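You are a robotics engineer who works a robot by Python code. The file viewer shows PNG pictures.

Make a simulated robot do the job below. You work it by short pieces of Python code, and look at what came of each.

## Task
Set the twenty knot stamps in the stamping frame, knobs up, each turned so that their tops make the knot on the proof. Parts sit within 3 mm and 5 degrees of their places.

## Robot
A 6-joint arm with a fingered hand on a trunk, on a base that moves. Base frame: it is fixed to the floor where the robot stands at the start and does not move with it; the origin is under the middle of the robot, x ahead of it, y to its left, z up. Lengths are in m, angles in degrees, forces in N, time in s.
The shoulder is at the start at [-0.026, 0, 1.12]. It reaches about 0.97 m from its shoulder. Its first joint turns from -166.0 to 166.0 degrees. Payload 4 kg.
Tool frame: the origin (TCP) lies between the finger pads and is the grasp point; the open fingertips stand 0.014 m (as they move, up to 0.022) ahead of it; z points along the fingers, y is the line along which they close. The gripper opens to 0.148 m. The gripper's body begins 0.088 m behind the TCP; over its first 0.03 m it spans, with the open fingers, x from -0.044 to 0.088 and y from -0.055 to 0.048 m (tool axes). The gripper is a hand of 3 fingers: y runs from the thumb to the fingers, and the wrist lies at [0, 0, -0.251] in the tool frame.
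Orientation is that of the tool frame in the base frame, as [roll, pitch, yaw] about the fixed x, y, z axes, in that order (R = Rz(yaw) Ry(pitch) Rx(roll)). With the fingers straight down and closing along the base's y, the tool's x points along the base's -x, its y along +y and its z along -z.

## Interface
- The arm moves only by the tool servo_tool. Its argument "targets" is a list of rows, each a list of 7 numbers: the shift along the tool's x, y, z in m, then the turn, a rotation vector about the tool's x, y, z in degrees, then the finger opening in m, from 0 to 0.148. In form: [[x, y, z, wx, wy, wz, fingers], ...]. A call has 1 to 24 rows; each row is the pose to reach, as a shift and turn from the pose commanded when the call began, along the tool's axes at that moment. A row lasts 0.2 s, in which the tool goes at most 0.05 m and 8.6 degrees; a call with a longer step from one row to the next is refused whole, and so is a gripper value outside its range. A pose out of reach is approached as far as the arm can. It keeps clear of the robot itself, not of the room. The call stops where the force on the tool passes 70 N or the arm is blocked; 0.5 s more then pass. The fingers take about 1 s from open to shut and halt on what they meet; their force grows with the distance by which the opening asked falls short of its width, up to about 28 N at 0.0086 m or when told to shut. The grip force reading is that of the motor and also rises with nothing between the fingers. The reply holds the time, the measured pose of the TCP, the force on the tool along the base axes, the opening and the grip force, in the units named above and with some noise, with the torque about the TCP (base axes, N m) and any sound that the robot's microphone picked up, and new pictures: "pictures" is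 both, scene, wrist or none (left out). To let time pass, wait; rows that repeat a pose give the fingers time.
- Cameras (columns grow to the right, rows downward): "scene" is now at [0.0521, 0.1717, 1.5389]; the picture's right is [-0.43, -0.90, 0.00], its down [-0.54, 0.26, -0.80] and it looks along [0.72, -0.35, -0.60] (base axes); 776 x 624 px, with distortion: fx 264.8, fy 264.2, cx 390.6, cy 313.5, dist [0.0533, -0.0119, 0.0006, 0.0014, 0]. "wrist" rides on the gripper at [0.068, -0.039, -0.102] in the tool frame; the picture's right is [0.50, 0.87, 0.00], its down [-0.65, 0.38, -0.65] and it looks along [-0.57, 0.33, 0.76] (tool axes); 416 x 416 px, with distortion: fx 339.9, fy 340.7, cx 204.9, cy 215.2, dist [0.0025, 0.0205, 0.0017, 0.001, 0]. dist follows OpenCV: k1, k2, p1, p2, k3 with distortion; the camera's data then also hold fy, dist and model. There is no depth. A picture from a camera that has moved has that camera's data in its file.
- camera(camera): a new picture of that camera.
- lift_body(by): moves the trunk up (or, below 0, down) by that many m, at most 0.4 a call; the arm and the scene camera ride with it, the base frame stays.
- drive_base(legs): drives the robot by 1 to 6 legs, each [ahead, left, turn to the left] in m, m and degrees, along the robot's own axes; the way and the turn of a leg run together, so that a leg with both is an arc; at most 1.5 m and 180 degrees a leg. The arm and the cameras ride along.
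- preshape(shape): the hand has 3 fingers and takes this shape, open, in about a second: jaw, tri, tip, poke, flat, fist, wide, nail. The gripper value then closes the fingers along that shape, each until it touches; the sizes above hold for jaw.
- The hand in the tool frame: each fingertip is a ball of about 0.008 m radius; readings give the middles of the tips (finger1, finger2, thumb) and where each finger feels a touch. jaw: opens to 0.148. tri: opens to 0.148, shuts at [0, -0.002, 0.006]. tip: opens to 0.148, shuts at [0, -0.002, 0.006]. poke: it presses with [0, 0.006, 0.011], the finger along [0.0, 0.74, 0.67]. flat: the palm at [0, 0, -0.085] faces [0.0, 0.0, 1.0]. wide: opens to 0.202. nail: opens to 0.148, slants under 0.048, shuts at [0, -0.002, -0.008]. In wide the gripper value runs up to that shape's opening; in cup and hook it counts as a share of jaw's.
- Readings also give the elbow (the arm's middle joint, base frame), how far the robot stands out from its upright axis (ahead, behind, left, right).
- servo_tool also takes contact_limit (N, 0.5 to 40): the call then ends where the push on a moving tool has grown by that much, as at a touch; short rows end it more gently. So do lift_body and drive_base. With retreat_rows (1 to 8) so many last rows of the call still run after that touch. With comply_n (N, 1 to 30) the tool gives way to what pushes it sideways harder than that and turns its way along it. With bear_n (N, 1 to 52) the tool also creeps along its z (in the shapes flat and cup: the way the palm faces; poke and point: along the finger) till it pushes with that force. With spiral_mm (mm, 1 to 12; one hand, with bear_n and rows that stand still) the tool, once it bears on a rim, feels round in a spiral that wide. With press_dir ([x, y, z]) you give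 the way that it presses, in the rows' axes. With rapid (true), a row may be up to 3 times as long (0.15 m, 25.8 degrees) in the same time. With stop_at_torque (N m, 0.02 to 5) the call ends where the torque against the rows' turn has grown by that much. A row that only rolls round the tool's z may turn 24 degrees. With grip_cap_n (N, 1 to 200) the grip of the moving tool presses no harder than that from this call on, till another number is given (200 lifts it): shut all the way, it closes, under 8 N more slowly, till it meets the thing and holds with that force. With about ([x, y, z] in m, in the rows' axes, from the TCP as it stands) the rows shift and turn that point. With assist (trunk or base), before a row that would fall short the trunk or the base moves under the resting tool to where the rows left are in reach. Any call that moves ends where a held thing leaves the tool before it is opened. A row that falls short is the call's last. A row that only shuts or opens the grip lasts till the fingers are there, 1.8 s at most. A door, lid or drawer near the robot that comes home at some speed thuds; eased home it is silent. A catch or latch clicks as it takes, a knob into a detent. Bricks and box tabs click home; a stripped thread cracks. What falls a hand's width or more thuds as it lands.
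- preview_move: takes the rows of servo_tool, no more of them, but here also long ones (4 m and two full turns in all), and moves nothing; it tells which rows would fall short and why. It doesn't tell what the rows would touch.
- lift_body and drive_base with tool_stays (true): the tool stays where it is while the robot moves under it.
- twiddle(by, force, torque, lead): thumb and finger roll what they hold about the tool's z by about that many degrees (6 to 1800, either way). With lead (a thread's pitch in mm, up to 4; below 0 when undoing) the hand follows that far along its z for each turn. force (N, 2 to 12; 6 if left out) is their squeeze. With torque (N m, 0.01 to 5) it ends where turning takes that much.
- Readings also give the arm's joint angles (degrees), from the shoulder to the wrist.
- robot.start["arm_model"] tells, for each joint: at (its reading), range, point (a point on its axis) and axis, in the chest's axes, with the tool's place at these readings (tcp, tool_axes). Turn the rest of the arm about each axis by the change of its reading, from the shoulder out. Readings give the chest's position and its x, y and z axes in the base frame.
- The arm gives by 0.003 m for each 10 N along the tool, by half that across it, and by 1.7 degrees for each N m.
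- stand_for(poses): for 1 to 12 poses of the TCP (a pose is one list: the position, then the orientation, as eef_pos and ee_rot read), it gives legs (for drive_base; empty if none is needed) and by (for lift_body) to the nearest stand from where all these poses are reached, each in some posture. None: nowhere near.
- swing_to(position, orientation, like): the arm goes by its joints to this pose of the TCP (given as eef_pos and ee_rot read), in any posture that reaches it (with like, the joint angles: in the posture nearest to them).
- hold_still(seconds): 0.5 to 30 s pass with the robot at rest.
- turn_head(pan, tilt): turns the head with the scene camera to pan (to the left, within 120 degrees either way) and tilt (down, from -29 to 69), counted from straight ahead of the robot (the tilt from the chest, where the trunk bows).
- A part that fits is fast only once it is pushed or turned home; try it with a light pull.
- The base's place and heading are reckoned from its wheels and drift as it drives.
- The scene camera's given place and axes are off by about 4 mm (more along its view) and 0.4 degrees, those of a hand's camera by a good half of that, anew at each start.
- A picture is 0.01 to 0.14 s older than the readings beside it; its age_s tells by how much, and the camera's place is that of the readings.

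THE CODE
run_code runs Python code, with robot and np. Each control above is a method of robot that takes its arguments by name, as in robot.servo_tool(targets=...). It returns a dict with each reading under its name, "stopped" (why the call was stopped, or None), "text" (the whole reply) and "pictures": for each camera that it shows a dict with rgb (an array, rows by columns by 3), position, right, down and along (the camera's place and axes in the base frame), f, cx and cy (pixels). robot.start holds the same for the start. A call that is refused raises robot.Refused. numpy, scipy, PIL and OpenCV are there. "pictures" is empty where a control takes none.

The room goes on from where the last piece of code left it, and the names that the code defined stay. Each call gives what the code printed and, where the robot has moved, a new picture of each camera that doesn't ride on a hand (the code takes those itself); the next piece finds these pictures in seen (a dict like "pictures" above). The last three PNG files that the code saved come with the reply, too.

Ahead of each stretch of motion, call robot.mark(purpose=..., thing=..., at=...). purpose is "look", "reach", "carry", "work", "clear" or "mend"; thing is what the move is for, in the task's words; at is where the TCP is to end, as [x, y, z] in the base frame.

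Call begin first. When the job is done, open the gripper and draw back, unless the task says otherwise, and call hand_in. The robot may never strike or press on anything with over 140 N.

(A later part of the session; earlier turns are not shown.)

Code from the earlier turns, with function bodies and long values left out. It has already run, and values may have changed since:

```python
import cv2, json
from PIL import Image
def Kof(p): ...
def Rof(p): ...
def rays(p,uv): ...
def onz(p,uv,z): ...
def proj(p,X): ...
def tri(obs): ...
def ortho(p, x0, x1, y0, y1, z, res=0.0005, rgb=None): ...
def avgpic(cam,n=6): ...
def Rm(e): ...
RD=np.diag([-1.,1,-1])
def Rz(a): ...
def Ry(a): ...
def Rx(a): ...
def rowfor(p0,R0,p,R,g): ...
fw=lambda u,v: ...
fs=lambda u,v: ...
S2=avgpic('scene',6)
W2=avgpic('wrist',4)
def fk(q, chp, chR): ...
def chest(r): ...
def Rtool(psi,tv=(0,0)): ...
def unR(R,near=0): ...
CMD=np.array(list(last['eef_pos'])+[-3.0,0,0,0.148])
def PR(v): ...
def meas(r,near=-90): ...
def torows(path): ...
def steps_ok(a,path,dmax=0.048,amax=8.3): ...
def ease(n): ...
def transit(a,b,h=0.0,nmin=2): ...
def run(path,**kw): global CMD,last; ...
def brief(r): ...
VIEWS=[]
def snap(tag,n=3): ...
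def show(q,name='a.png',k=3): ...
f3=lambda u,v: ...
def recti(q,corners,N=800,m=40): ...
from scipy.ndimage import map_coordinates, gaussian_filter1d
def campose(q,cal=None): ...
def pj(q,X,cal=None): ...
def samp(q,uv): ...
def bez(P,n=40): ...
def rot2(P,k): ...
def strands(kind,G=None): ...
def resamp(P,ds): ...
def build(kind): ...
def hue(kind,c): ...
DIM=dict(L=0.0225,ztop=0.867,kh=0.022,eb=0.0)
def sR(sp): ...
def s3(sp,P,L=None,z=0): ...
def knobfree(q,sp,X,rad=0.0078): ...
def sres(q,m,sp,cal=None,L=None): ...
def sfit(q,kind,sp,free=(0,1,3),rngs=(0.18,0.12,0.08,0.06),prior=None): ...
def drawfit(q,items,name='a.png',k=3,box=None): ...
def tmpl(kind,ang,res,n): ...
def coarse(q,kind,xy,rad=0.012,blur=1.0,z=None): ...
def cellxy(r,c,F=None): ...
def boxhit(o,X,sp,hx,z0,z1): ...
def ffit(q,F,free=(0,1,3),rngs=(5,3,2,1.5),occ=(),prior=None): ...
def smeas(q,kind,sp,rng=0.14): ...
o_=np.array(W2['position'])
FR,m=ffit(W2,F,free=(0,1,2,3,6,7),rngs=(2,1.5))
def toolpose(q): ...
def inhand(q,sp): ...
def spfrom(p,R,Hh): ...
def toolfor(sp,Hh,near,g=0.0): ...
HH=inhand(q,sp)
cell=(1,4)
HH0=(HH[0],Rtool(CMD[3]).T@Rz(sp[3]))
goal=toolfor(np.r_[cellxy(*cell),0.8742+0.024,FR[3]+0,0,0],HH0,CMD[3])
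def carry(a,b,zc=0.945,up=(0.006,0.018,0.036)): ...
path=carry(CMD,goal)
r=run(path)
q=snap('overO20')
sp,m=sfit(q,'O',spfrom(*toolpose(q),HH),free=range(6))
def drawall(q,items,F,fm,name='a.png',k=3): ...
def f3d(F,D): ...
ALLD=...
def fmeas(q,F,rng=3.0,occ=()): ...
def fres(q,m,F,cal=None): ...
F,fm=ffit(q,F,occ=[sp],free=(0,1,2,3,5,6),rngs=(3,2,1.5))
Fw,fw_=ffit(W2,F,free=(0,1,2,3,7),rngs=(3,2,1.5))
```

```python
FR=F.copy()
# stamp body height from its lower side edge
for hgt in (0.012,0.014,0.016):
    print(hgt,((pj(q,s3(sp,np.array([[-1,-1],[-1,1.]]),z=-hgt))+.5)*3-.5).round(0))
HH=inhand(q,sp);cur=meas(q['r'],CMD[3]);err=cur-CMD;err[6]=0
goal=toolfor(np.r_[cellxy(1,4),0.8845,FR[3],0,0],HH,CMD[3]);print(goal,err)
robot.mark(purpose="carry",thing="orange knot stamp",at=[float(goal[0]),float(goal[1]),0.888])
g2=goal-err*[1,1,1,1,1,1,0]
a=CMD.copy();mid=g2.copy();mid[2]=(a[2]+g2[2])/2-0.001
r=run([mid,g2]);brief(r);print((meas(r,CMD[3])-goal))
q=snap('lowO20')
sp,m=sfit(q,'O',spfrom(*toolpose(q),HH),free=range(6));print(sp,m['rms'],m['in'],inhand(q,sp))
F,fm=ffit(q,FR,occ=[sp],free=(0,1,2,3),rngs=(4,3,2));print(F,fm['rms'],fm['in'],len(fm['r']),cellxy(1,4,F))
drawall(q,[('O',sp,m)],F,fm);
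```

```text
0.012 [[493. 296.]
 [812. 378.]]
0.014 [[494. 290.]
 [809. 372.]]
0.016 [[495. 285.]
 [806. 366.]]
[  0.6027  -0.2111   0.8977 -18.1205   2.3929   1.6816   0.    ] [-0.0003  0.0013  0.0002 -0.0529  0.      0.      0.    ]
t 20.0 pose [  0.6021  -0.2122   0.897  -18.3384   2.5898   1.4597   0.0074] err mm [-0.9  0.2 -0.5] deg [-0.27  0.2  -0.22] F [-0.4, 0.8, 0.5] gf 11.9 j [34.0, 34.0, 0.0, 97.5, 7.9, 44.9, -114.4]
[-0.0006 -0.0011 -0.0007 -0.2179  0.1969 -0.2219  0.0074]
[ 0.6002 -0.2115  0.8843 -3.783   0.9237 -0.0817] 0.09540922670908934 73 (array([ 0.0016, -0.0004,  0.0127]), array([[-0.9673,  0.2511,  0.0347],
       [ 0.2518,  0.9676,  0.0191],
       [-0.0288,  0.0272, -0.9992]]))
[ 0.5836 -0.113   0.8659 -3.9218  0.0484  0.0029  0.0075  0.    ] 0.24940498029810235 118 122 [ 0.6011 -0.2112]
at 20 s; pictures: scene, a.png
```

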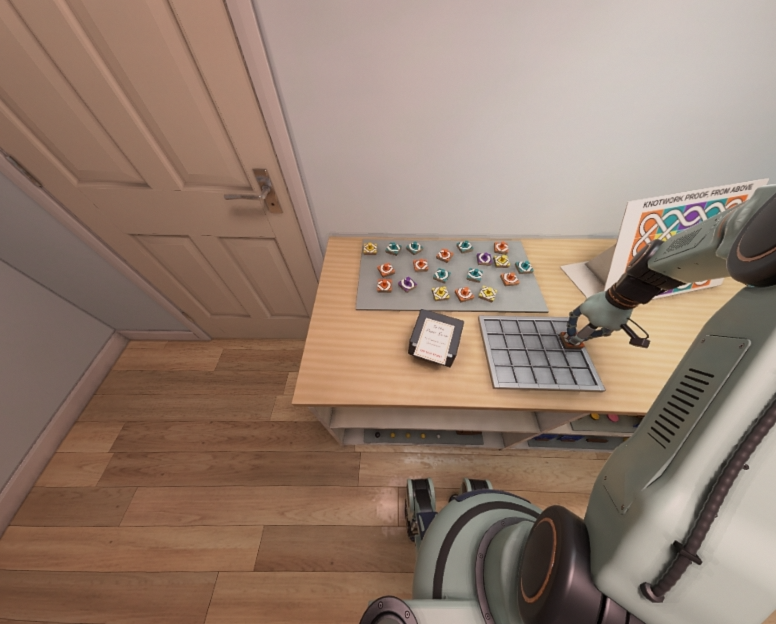

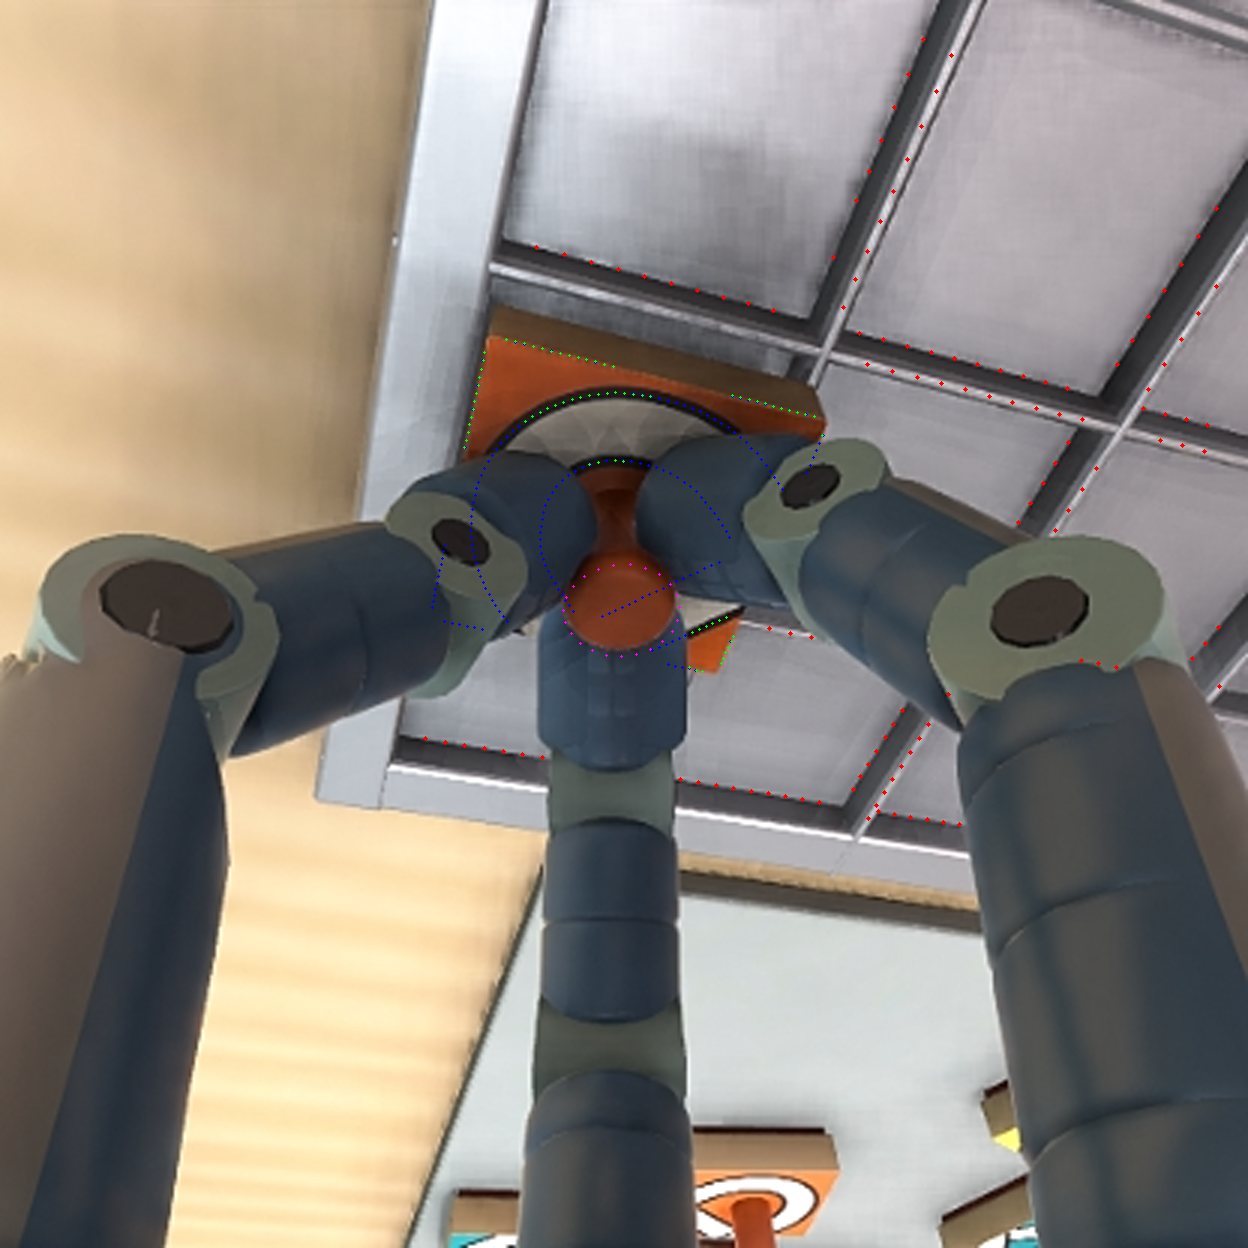

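```python
b=CMD.copy();b[:2]+=[0.0006,0.0003]
path=[b-[0,0,d,0,0,0,0] for d in [0.003,0.0055,0.008,0.010,0.0115,0.013,0.0145,0.016,0.0175,0.019]]
r=run(path,contact_limit=3);brief(r);print(r['fingertips'],r.get('touch'),r['ft_torque'])
q=snap('inO20')
sp,m=sfit(q,'O',spfrom(*toolpose(q),HH),free=range(6));print(sp,m['rms'],m['in'],inhand(q,sp))
F,fm=ffit(q,FR,occ=[sp],free=(0,1,2,3),rngs=(4,3,2));print(F,fm['rms'],fm['in'],len(fm['r']),cellxy(1,4,F))
drawall(q,[('O',sp,m)],F,fm);
```

```text
STOP stopped in row 4: the force on the tool changed by as much as was asked; the commanded pose now lies on the row's line, as far along as the tool got | stopped in row 4: the force on the tool changed by as much as was asked; the commanded pose now lies on the row's line, as far along as the tool got
t 21.2 pose [  0.6021  -0.2123   0.8925 -18.2365   2.4923   1.4956   0.0075] err mm [0. 0. 0.] deg [0. 0. 0.] F [-0.4, -0.7, 0.2] gf 12.7 j [33.8, 34.6, 0.0, 97.4, 8.0, 44.3, -114.3]
[[0.0106, 0.0064, 0.0062], [-0.0081, 0.0059, 0.0048], [-0.0004, -0.0113, 0.0053]] [[0.0067, 0.0039, 0.0063], [-0.0028, 0.003, 0.0048], [0.0, -0.006, 0.0061]] [0.0, -0.03, -0.02]
[ 0.6005 -0.2118  0.8788 -4.8542  0.979   0.4648] 0.10272506171243423 76 (array([ 0.0012, -0.0005,  0.0137]), array([[-0.9726,  0.2312,  0.0253],
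       [ 0.2317,  0.9726,  0.0195],
       [-0.0202,  0.0248, -0.9995]]))
[ 0.5828 -0.1135  0.8656 -3.9023  0.0484  0.0029  0.0075  0.    ] 0.22447554589551255 114 116 [ 0.6004 -0.2117]
at 21 s; pictures: scene, a.png
```

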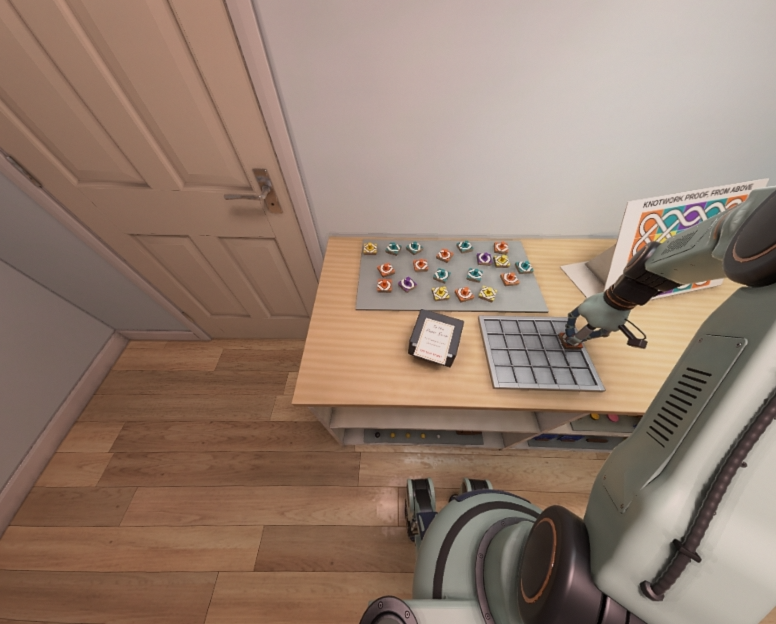

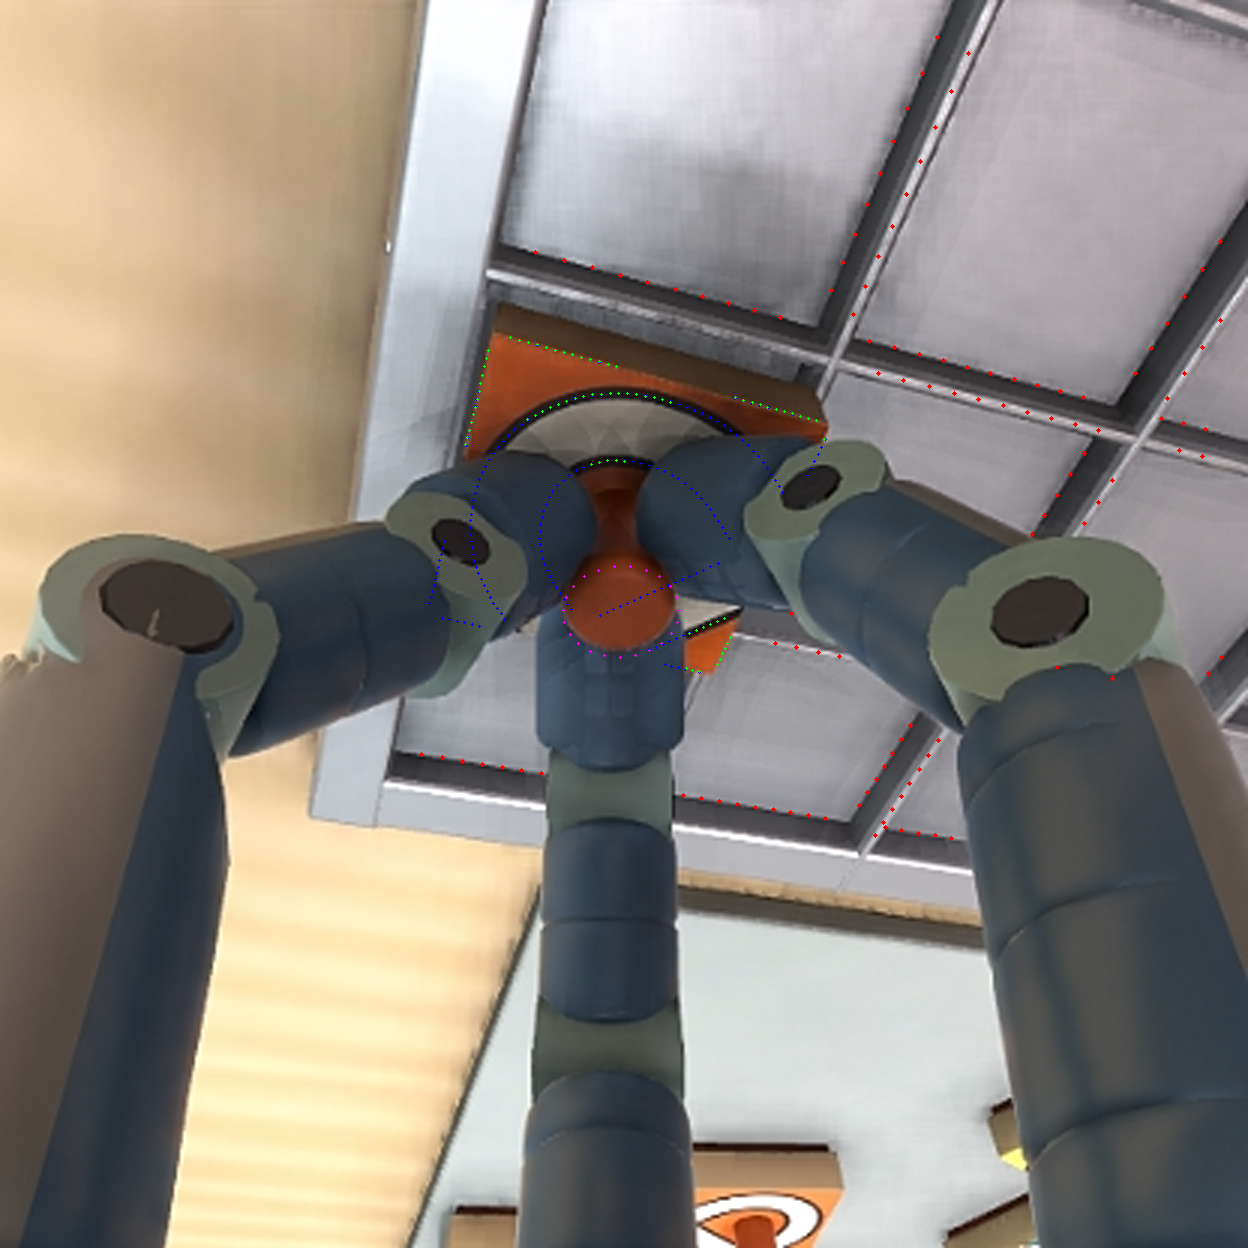

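```python
qq=[v for v in VIEWS if v['tag']=='touchO20'][0]
def sideview(qq,sp,k,res=0.0001):
    # rectified side face k of a stamp
    ss=np.arange(-0.028,0.028,res);zz=np.arange(0.004,-0.026,-res);Z,S=np.meshgrid(zz,ss,indexing='ij')
    P=np.stack([S*0+DIM['L'],S,Z],-1)@Rz(90*k).T@sR(sp).T+sp[:3]
    I=np.nan_to_num(samp(qq,pj(qq,P))).clip(0,255).astype(np.uint8)
    for z in range(0,26,2): cv2.line(I,(0,40+z*10),(25 if z%10 else 50,40+z*10),(255,0,0),1)
    return I
outs=[]
for kind,xy in [('P',(0.935,-0.06)),('T',(0.885,-0.18))]:
    a=coarse(qq,kind,xy)[0];a,ma=sfit(qq,kind,a);print(kind,a,ma['rms'],ma['in']);a6,ma=sfit(qq,kind,a,free=range(6));print(a6,ma['rms'])
    k=int(round((180-a[3])/90))%4;outs.append(sideview(qq,a,k))
outs.append(sideview(q,sp,2))
Image.fromarray(np.hstack(outs)).save('a.png')
Image.fromarray(q['rgb']).crop((140,70,300,160)).resize((1600,900),Image.BICUBIC).save('b.png')
S4=avgpic('scene',6)
Image.fromarray(S4['rgb']).crop((540,305,620,375)).resize((1120,980),Image.BICUBIC).save('c.png')
```

```text
P [  0.93    -0.0642   0.8742 172.1105   0.       0.    ] 0.3447078600556002 191
[  0.9273  -0.0644   0.8756 172.0772  -0.0937  -0.4381] 0.21121723530441333
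T [  0.8827  -0.1855   0.8742 -88.8029   0.       0.    ] 0.2751943076394115 162
[  0.8815  -0.185    0.875  -88.8458  -0.2724  -0.2064] 0.22840876532614707
at 21 s; pictures: a.png, b.png, c.png
```

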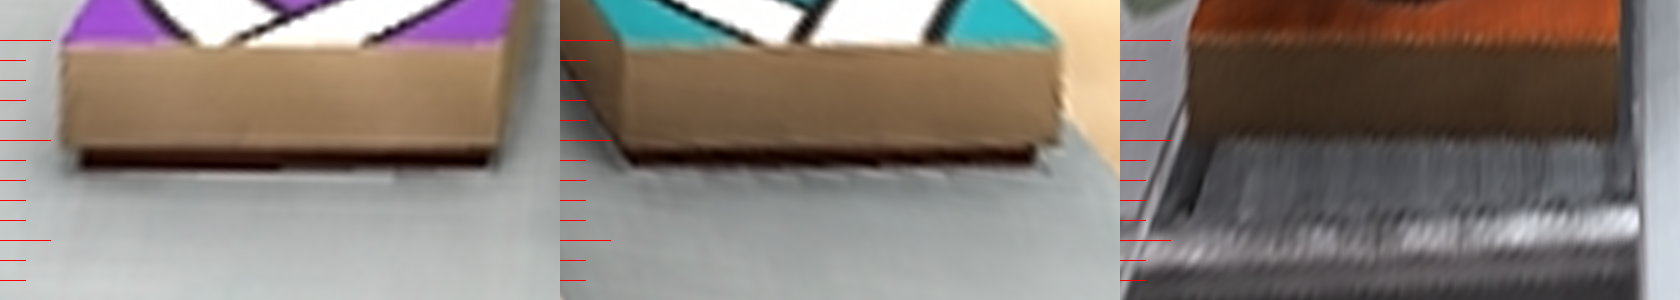

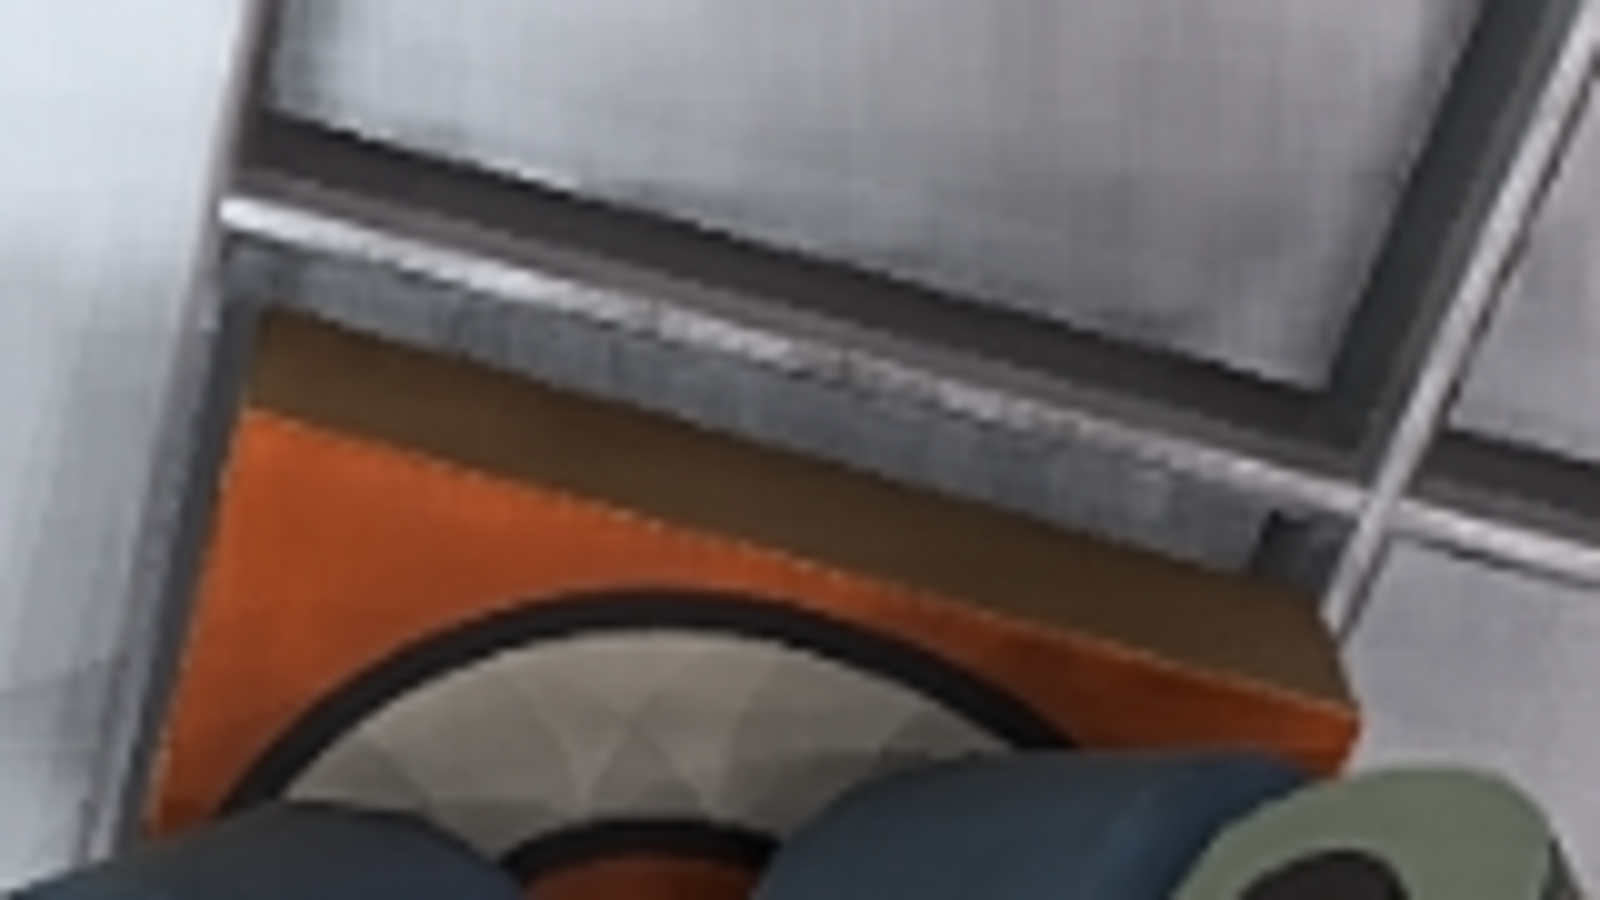

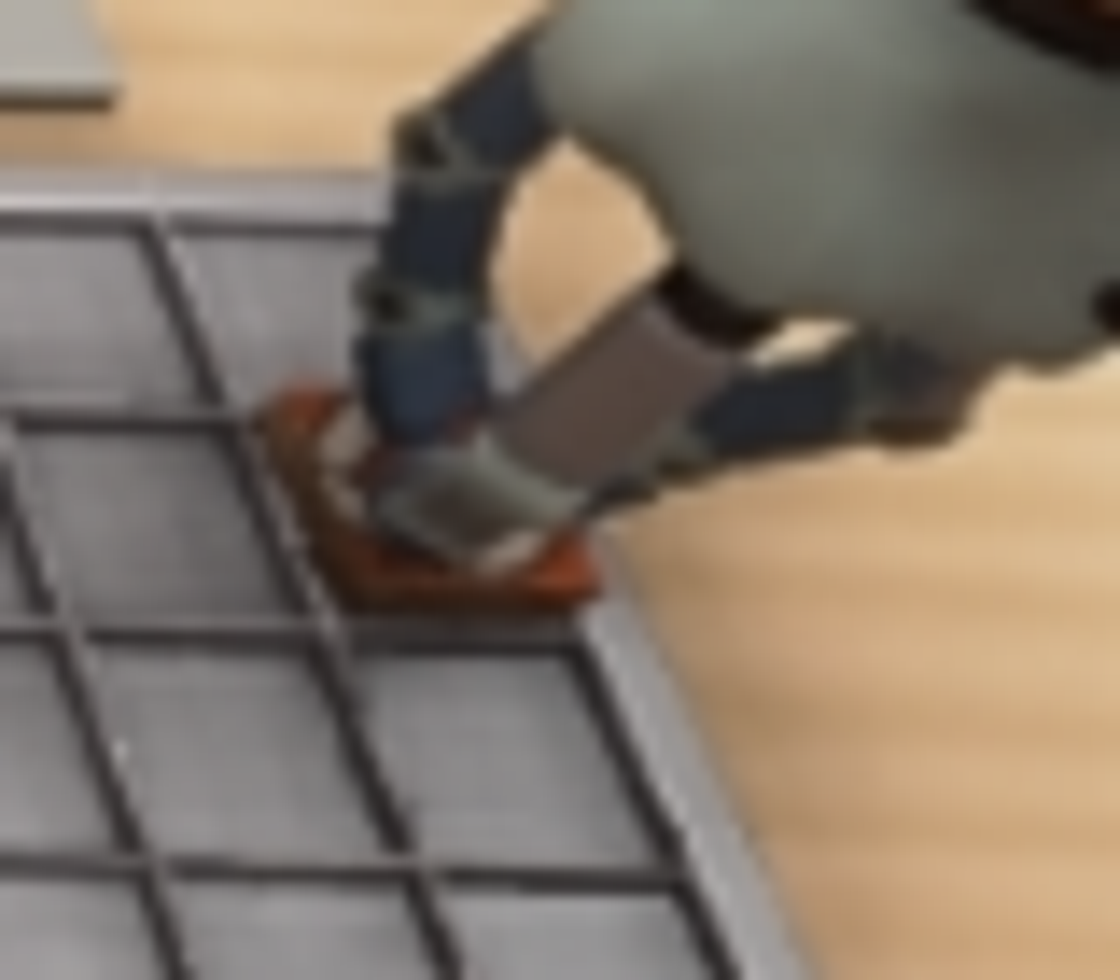

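```python
def vw(tag): return [v for v in VIEWS if v['tag']==tag][-1]
outs=[]
for tag in ['start','overO20','lowO20','inO20']:
    v=vw(tag);I=ortho(v,0.68,0.72,-0.22,-0.14,0.8605,0.0001);outs.append(I)
    xs=np.arange(0.715,0.690,-0.0001);prof=[]
    for y in np.arange(-0.18,-0.16,0.002):
        pr=samp(v,pj(v,np.c_[xs+0.07*(y+0.17),xs*0+y,xs*0+0.8605])).mean(-1);prof.append(pr)
    g=gaussian_filter1d(np.mean(prof,0),4,order=1);print(tag,'mat edge x',xs[g.argmin()], 'j',v['r']['joint angles'])
    F=FR.copy();F[4]=0.048;F,fm=ffit(v,F,free=(0,1,2,3),rngs=(5,3,2),occ=[] if tag=='start' else [spfrom(*toolpose(v),HH)]);print('   ',F[:4],cellxy(1,4,F),fm['rms'])
Image.fromarray(np.vstack([np.hstack(outs[:2]),np.hstack(outs[2:])])).save('a.png')
```

```text
start mat edge x 0.7096000000000006 j [49.3, 5.6, 0.0, 108.3, 6.9, 61.0, -142.3]
    [ 0.5832 -0.1133  0.8675 -3.9707] [ 0.6005 -0.2107] 0.1254638209991142
overO20 mat edge x 0.7087000000000007 j [33.2, 31.1, 0.0, 100.1, 6.2, 42.3, -114.5]
    [ 0.5833 -0.1131  0.8672 -3.9376] [ 0.6007 -0.2105] 0.17914661949830427
lowO20 mat edge x 0.7099000000000005 j [34.0, 34.0, 0.0, 97.5, 7.9, 44.9, -114.4]
    [ 0.5831 -0.114   0.8671 -3.9146] [ 0.6005 -0.2114] 0.2510545224052113
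inO20 mat edge x 0.7086000000000007 j [33.8, 34.6, 0.0, 97.4, 8.0, 44.3, -114.3]
    [ 0.5823 -0.1145  0.8667 -3.9128] [ 0.5997 -0.2119] 0.22656087217496415
at 21 s; pictures: a.png
```

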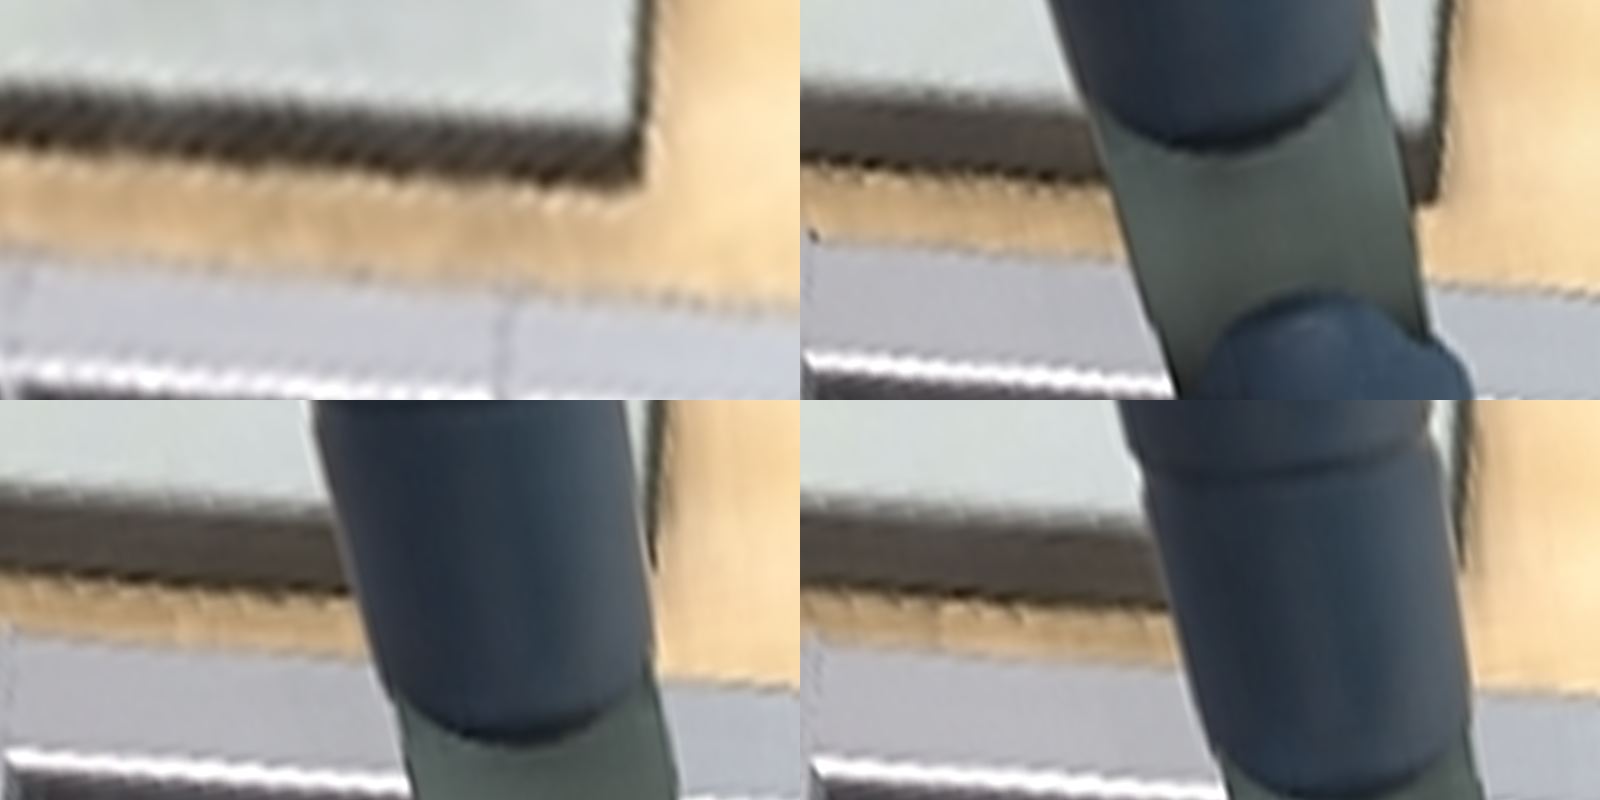

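```python
FR[:5]=[0.5832,-0.1133,0.8672,-3.94,0.048]
b=CMD.copy();b[:2]+=[-0.001,-0.0001];b[3]+=0.8;b[6]=0
path=[b-[0,0,d,0,0,0,0] for d in [0,0.001,0.0022,0.0034,0.0046,0.0058,0.007,0.0082,0.0094,0.0106]]
r=run(path,contact_limit=4);brief(r);print(r['fingertips'],r.get('touch'),r['ft_torque'])
q=snap('inO20b')
sp,m=sfit(q,'O',spfrom(*toolpose(q),HH),free=range(6));print(sp,m['rms'],m['in'],inhand(q,sp))
F,fm=ffit(q,FR,occ=[sp],free=(0,1,2,3),rngs=(4,3,2));print(F,fm['rms'],fm['in'],len(fm['r']),cellxy(1,4,F))
drawall(q,[('O',sp,m)],F,fm);
```

```text
STOP stopped in row 8: the force on the tool changed by as much as was asked; the commanded pose now lies on the row's line, as far along as the tool got | stopped in row 8: the force on the tool changed by as much as was asked; the commanded pose now lies on the row's line, as far along as the tool got
t 23.3 pose [  0.6019  -0.2123   0.8873 -17.2367   2.5317   1.4137   0.0077] err mm [0. 0. 0.] deg [0. 0. 0.] F [-0.8, -1.1, -0.3] gf 12.3 j [33.8, 35.0, 0.0, 97.6, 7.9, 43.7, -115.3]
[[0.0105, 0.0058, 0.0045], [-0.0081, 0.0059, 0.0048], [-0.0001, -0.0116, 0.006]] [[0.0069, 0.0029, 0.0055], [-0.0037, 0.0031, 0.005], [-0.0002, -0.0066, 0.0062]] [-0.07, -0.04, -0.01]
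[ 0.6    -0.2112  0.8743 -3.998   2.2428 -0.0489] 0.08593574567809946 75 (array([0.0017, 0.0001, 0.0131]), array([[-0.973 ,  0.2295,  0.0259],
       [ 0.2295,  0.9733, -0.0028],
       [-0.0258,  0.0033, -0.9997]]))
[ 0.5824 -0.1137  0.8664 -3.8599  0.048   0.0029  0.0075  0.    ] 0.2603043707569295 114 120 [ 0.5999 -0.2111]
at 23 s; pictures: scene, a.png
```

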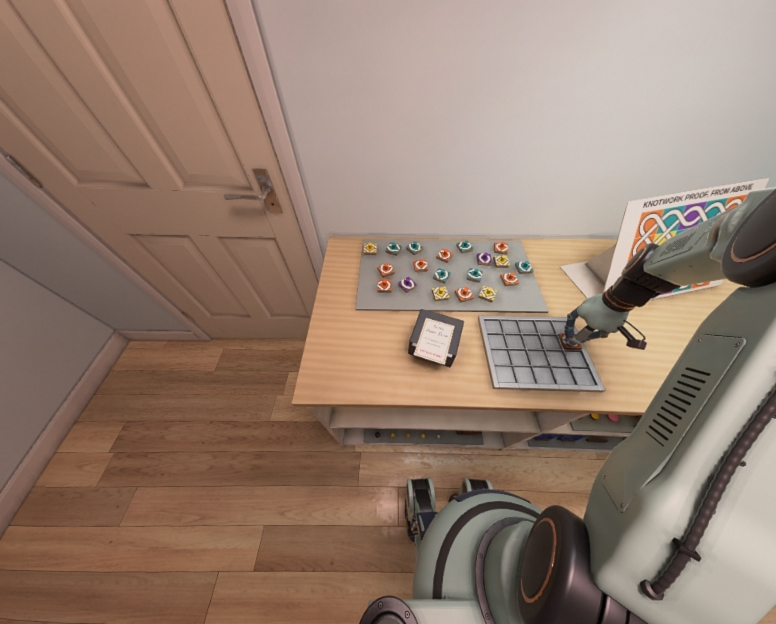

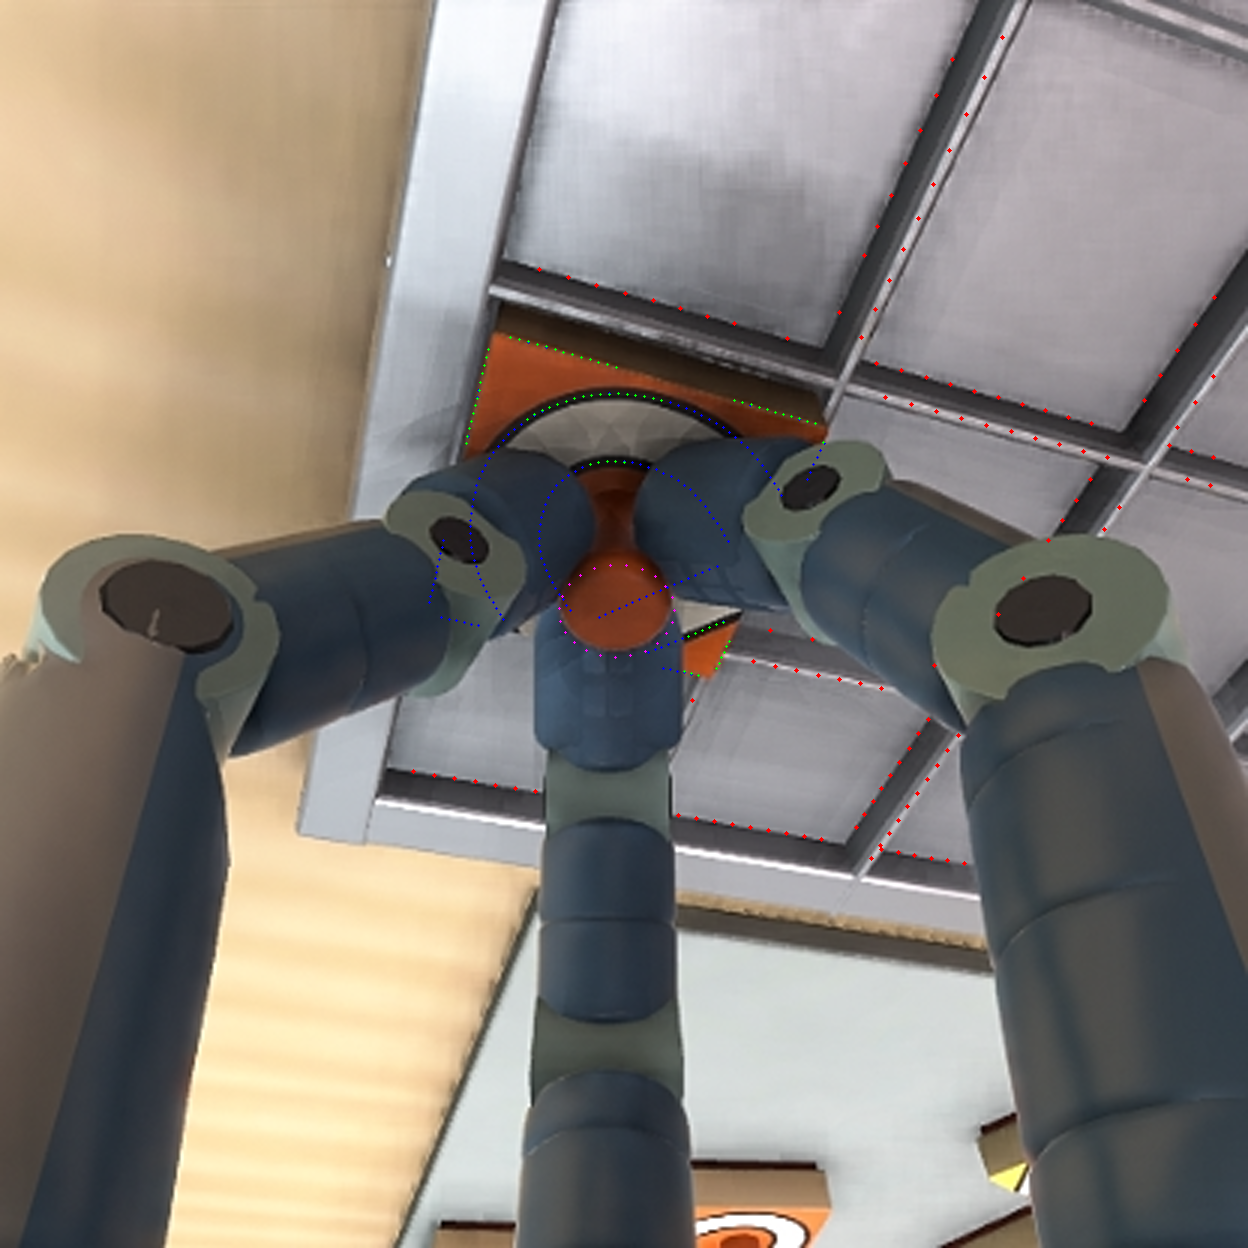

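```python
DIM['ztop']=0.8745
names=['Y1','T2','T3','T4','O5','O6','P7','Y8','T9','O10','O11','T12','T13','O14','O15','P16','Y17','O18','Y19']
px=[(128,88),(297,98),(450,97),(815,103),(1070,133),(655,188),(923,238),(1037,270),(1168,335),(235,303),(475,277),(603,378),(822,388),(1040,435),(218,448),(368,448),(573,535),(722,548),(868,548)]
ST={}
tiles=[]
for nm,(u,v) in zip(names,px):
    X=np.array([1.06-v*0.0005,0.4-u*0.0005,0.86]);o=S2['position'];X=o+(X-o)*(0.8745-o[2])/(0.86-o[2])
    a,s1,s2=coarse(S2,nm[0],X[:2],rad=0.008,blur=1.6)
    b,s3_,s4=coarse(W2,nm[0],X[:2],rad=0.025,blur=1.2)
    b2,mb=sfit(W2,nm[0],b)
    print(nm,a[:4],round(s1-s2),'|',b2[:4],round(s3_-s4),mb and (round(mb['rms'],2),mb['in']))
    ST[nm]=dict(scene=a,wr=b2)
    t1=ortho(S2,a[0]-0.035,a[0]+0.035,a[1]-0.035,a[1]+0.035,0.8745,0.00044)[:159,:159].copy()
    t2=ortho(W2,b2[0]-0.035,b2[0]+0.035,b2[1]-0.035,b2[1]+0.035,0.8745,0.00044)[:159,:159].copy()
    cv2.putText(t1,nm,(2,14),0,0.5,(0,0,0),2);tiles.append(np.hstack([t1,t2]))
tiles.append(tiles[0]*0)
Image.fromarray(np.vstack([np.hstack(tiles[i*5:i*5+5]) for i in range(4)])).save('a.png')
```

```text
Y1 [ 0.9993  0.3352  0.8745 84.    ] 85 | [ 2.1711  1.2701  0.8745 89.6142] 286 None
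T2 [  0.9974   0.2526   0.8745 -30.    ] 28 | [  1.0019   0.2485   0.8745 -25.761 ] 160 (np.float64(0.11), 53)
T3 [  0.9969   0.1778   0.8745 -57.    ] 63 | [  1.0038   0.1728   0.8745 -52.3657] 183 (np.float64(0.15), 61)
T4 [ 0.9919 -0.0017  0.8745 15.    ] 41 | [ 0.9952 -0.0105  0.8745 15.3997] 26 (np.float64(0.15), 22)
O5 [  0.9783  -0.1274   0.8745 171.    ] 36 | [  0.9837  -0.1354   0.8745 168.9282] 84 (np.float64(0.25), 81)
O6 [ 0.9514  0.0755  0.8745 48.    ] 50 | [  0.9503   0.0696   0.8745 -48.5997] 23 (np.float64(0.25), 27)
P7 [  0.9269  -0.0555   0.8745 171.    ] 198 | [  0.9304  -0.0631   0.8745 175.134 ] 435 (np.float64(0.33), 94)
Y8 [ 0.9113 -0.1102  0.8745 87.    ] 143 | [ 0.9162 -0.118   0.8745 85.7458] 305 (np.float64(0.18), 85)
T9 [  0.8795  -0.1753   0.8745 -87.    ] 92 | [  0.8843  -0.1836   0.8745 -87.5036] 144 (np.float64(0.27), 142)
O10 [  0.8931   0.2829   0.8745 -63.    ] 60 | [  0.8986   0.2792   0.8745 -67.5973] 84 (np.float64(0.24), 69)
O11 [   0.9079    0.1655    0.8745 -174.    ] 44 | [  0.9141   0.1599   0.8745 179.9971] 73 (np.float64(0.23), 75)
T12 [ 0.8585  0.101   0.8745 57.    ] 83 | [ 0.863   0.0941  0.8745 56.1121] 95 (np.float64(0.25), 68)
T13 [  0.8546  -0.0061   0.8745 -24.    ] 61 | [  0.8456   0.0129   0.8745 135.    ] 42 None
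O14 [  0.8296  -0.1127   0.8745 -84.    ] 93 | [  0.8344  -0.1204   0.8745 -84.1139] 118 (np.float64(0.22), 118)
O15 [ 0.8233  0.2912  0.8745 84.    ] 64 | [ 0.829   0.2858  0.8745 85.9302] 59 (np.float64(0.25), 79)
P16 [ 0.8253  0.2168  0.8745 36.    ] 239 | [ 0.8324  0.2135  0.8745 35.4132] 415 (np.float64(0.29), 110)
Y17 [0.7817 0.1176 0.8745 6.    ] 185 | [0.7861 0.1112 0.8745 5.2708] 419 (np.float64(0.16), 87)
O18 [  0.7754   0.0448   0.8745 -75.    ] 96 | [  0.7799   0.0385   0.8745 -75.2023] 104 (np.float64(0.18), 126)
Y19 [ 0.7734 -0.0276  0.8745 60.    ] 180 | [ 0.7782 -0.0349  0.8745 59.45  ] 339 (np.float64(0.2), 101)
at 23 s; pictures: a.png
```

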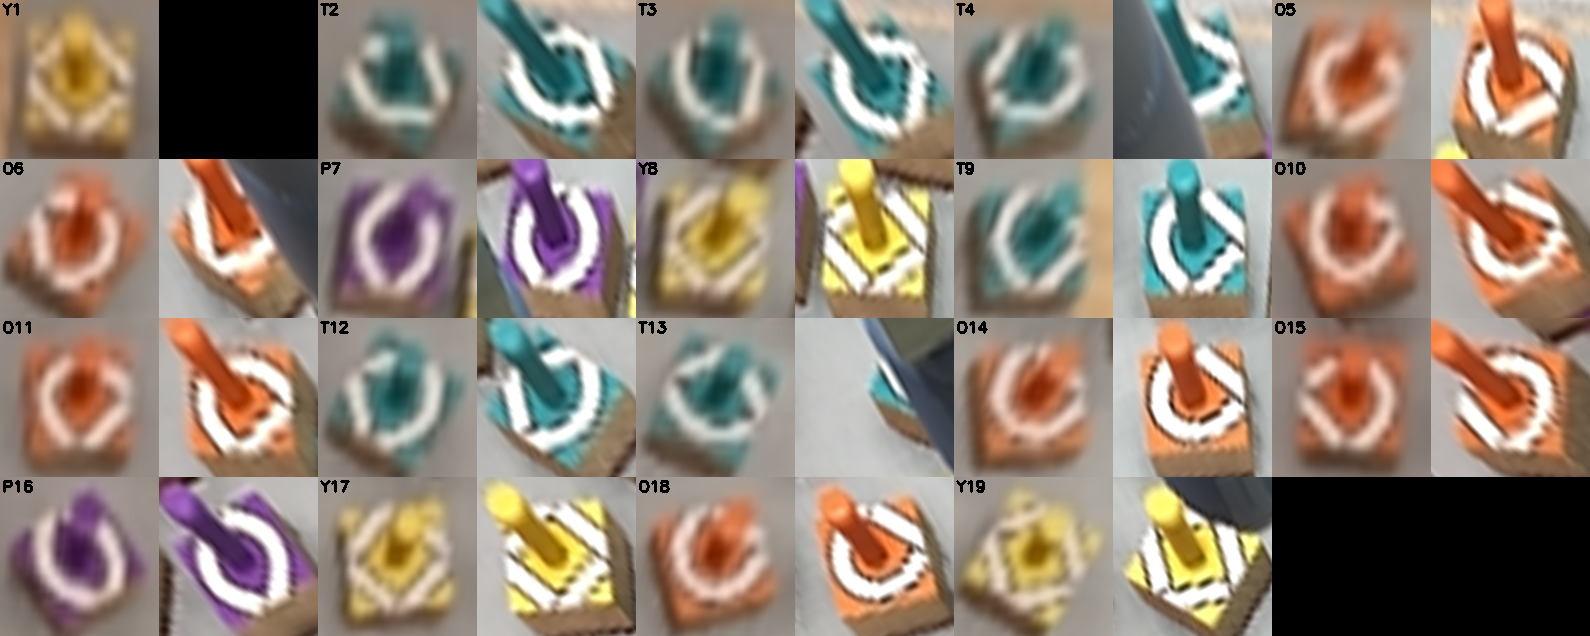

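```python
for nm,d in ST.items():
    a=d['scene'].copy();a[:2]+=[0.005,-0.0066];b=d['wr']
    d['sp']=b.copy() if nm not in ('Y1','T4','O6','T13') else a
    if nm in('T2','T3'): d['sp'][:2]=a[:2]
ST['Y1']['sp'][:2]=[1.004,0.3305]
robot.mark(purpose="clear",thing="orange knot stamp",at=[0.602,-0.212,0.93])
CMD[6]=0.0;b=CMD.copy();b[6]=0.028
r=run([b]);brief(r);print(r['fingertips'],r.get('touch'))
q=snap('relO20')
sp,m=sfit(q,'O',sp,free=range(6));print(sp,m['rms'],m['in'])
F,fm=ffit(q,FR,occ=[sp],free=(0,1,2,3),rngs=(4,3,2));print(F,fm['rms'],fm['in'],len(fm['r']),cellxy(1,4,F))
drawall(q,[('O',sp,m)],F,fm,k=2);
f2=lambda u,v:((u+.5)/2-.5,(v+.5)/2-.5)
print('printer',tri([(S2,np.array(f2(927,640))),(W2,np.array(f3(1158,1005)))]),tri([(S2,np.array(f2(916,703))),(W2,np.array(f3(1050,903)))]))
# finger joints in the tool frame
qq=vw('overO20');p_,R_=toolpose(qq)
for uv in [(462,542),(165,603)]:
    d=R_.T@rays(qq,[f3(*uv)])[0];o=R_.T@(qq['position']-p_);n=np.array([0.5,-0.866,0]);t=(0.0095-o@n)/(d@n);X=o+t*d;print('joint radius,z',X@[0.866,0.5,0],X[2])
```

```text
t 24.7 pose [  0.6018  -0.2108   0.8871 -17.2365   2.4658   1.5389   0.0297] err mm [-0.1  1.5 -0.2] deg [ 0.   -0.07  0.13] F [-1.4, 0.6, -0.7] gf 0.1 j [33.7, 35.0, 0.0, 97.6, 8.0, 43.8, -115.2]
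[[0.019, 0.011, 0.0058], [-0.019, 0.0111, 0.0051], [0.0001, -0.0227, 0.0063]] None
[ 0.6    -0.2099  0.8734 -4.0294  0.0391  0.2277] 0.15034524536463148 126
[ 0.5824 -0.1128  0.8668 -3.9266  0.048   0.0029  0.0075  0.    ] 0.26038393413105715 126 129 [ 0.5998 -0.2103]
printer (array([0.622 , 0.1007, 0.9728]), [array([ 0.5, -3.4]), array([ 3.5, -6. ])]) (array([0.6113, 0.0951, 0.9008]), [array([  2.8, -16.4]), array([ 20.2, -25.9])])
joint radius,z -0.01819598700735679 0.0120052286825581
joint radius,z -0.08818083241705893 0.042882864653790126
at 25 s; pictures: scene, a.png
```

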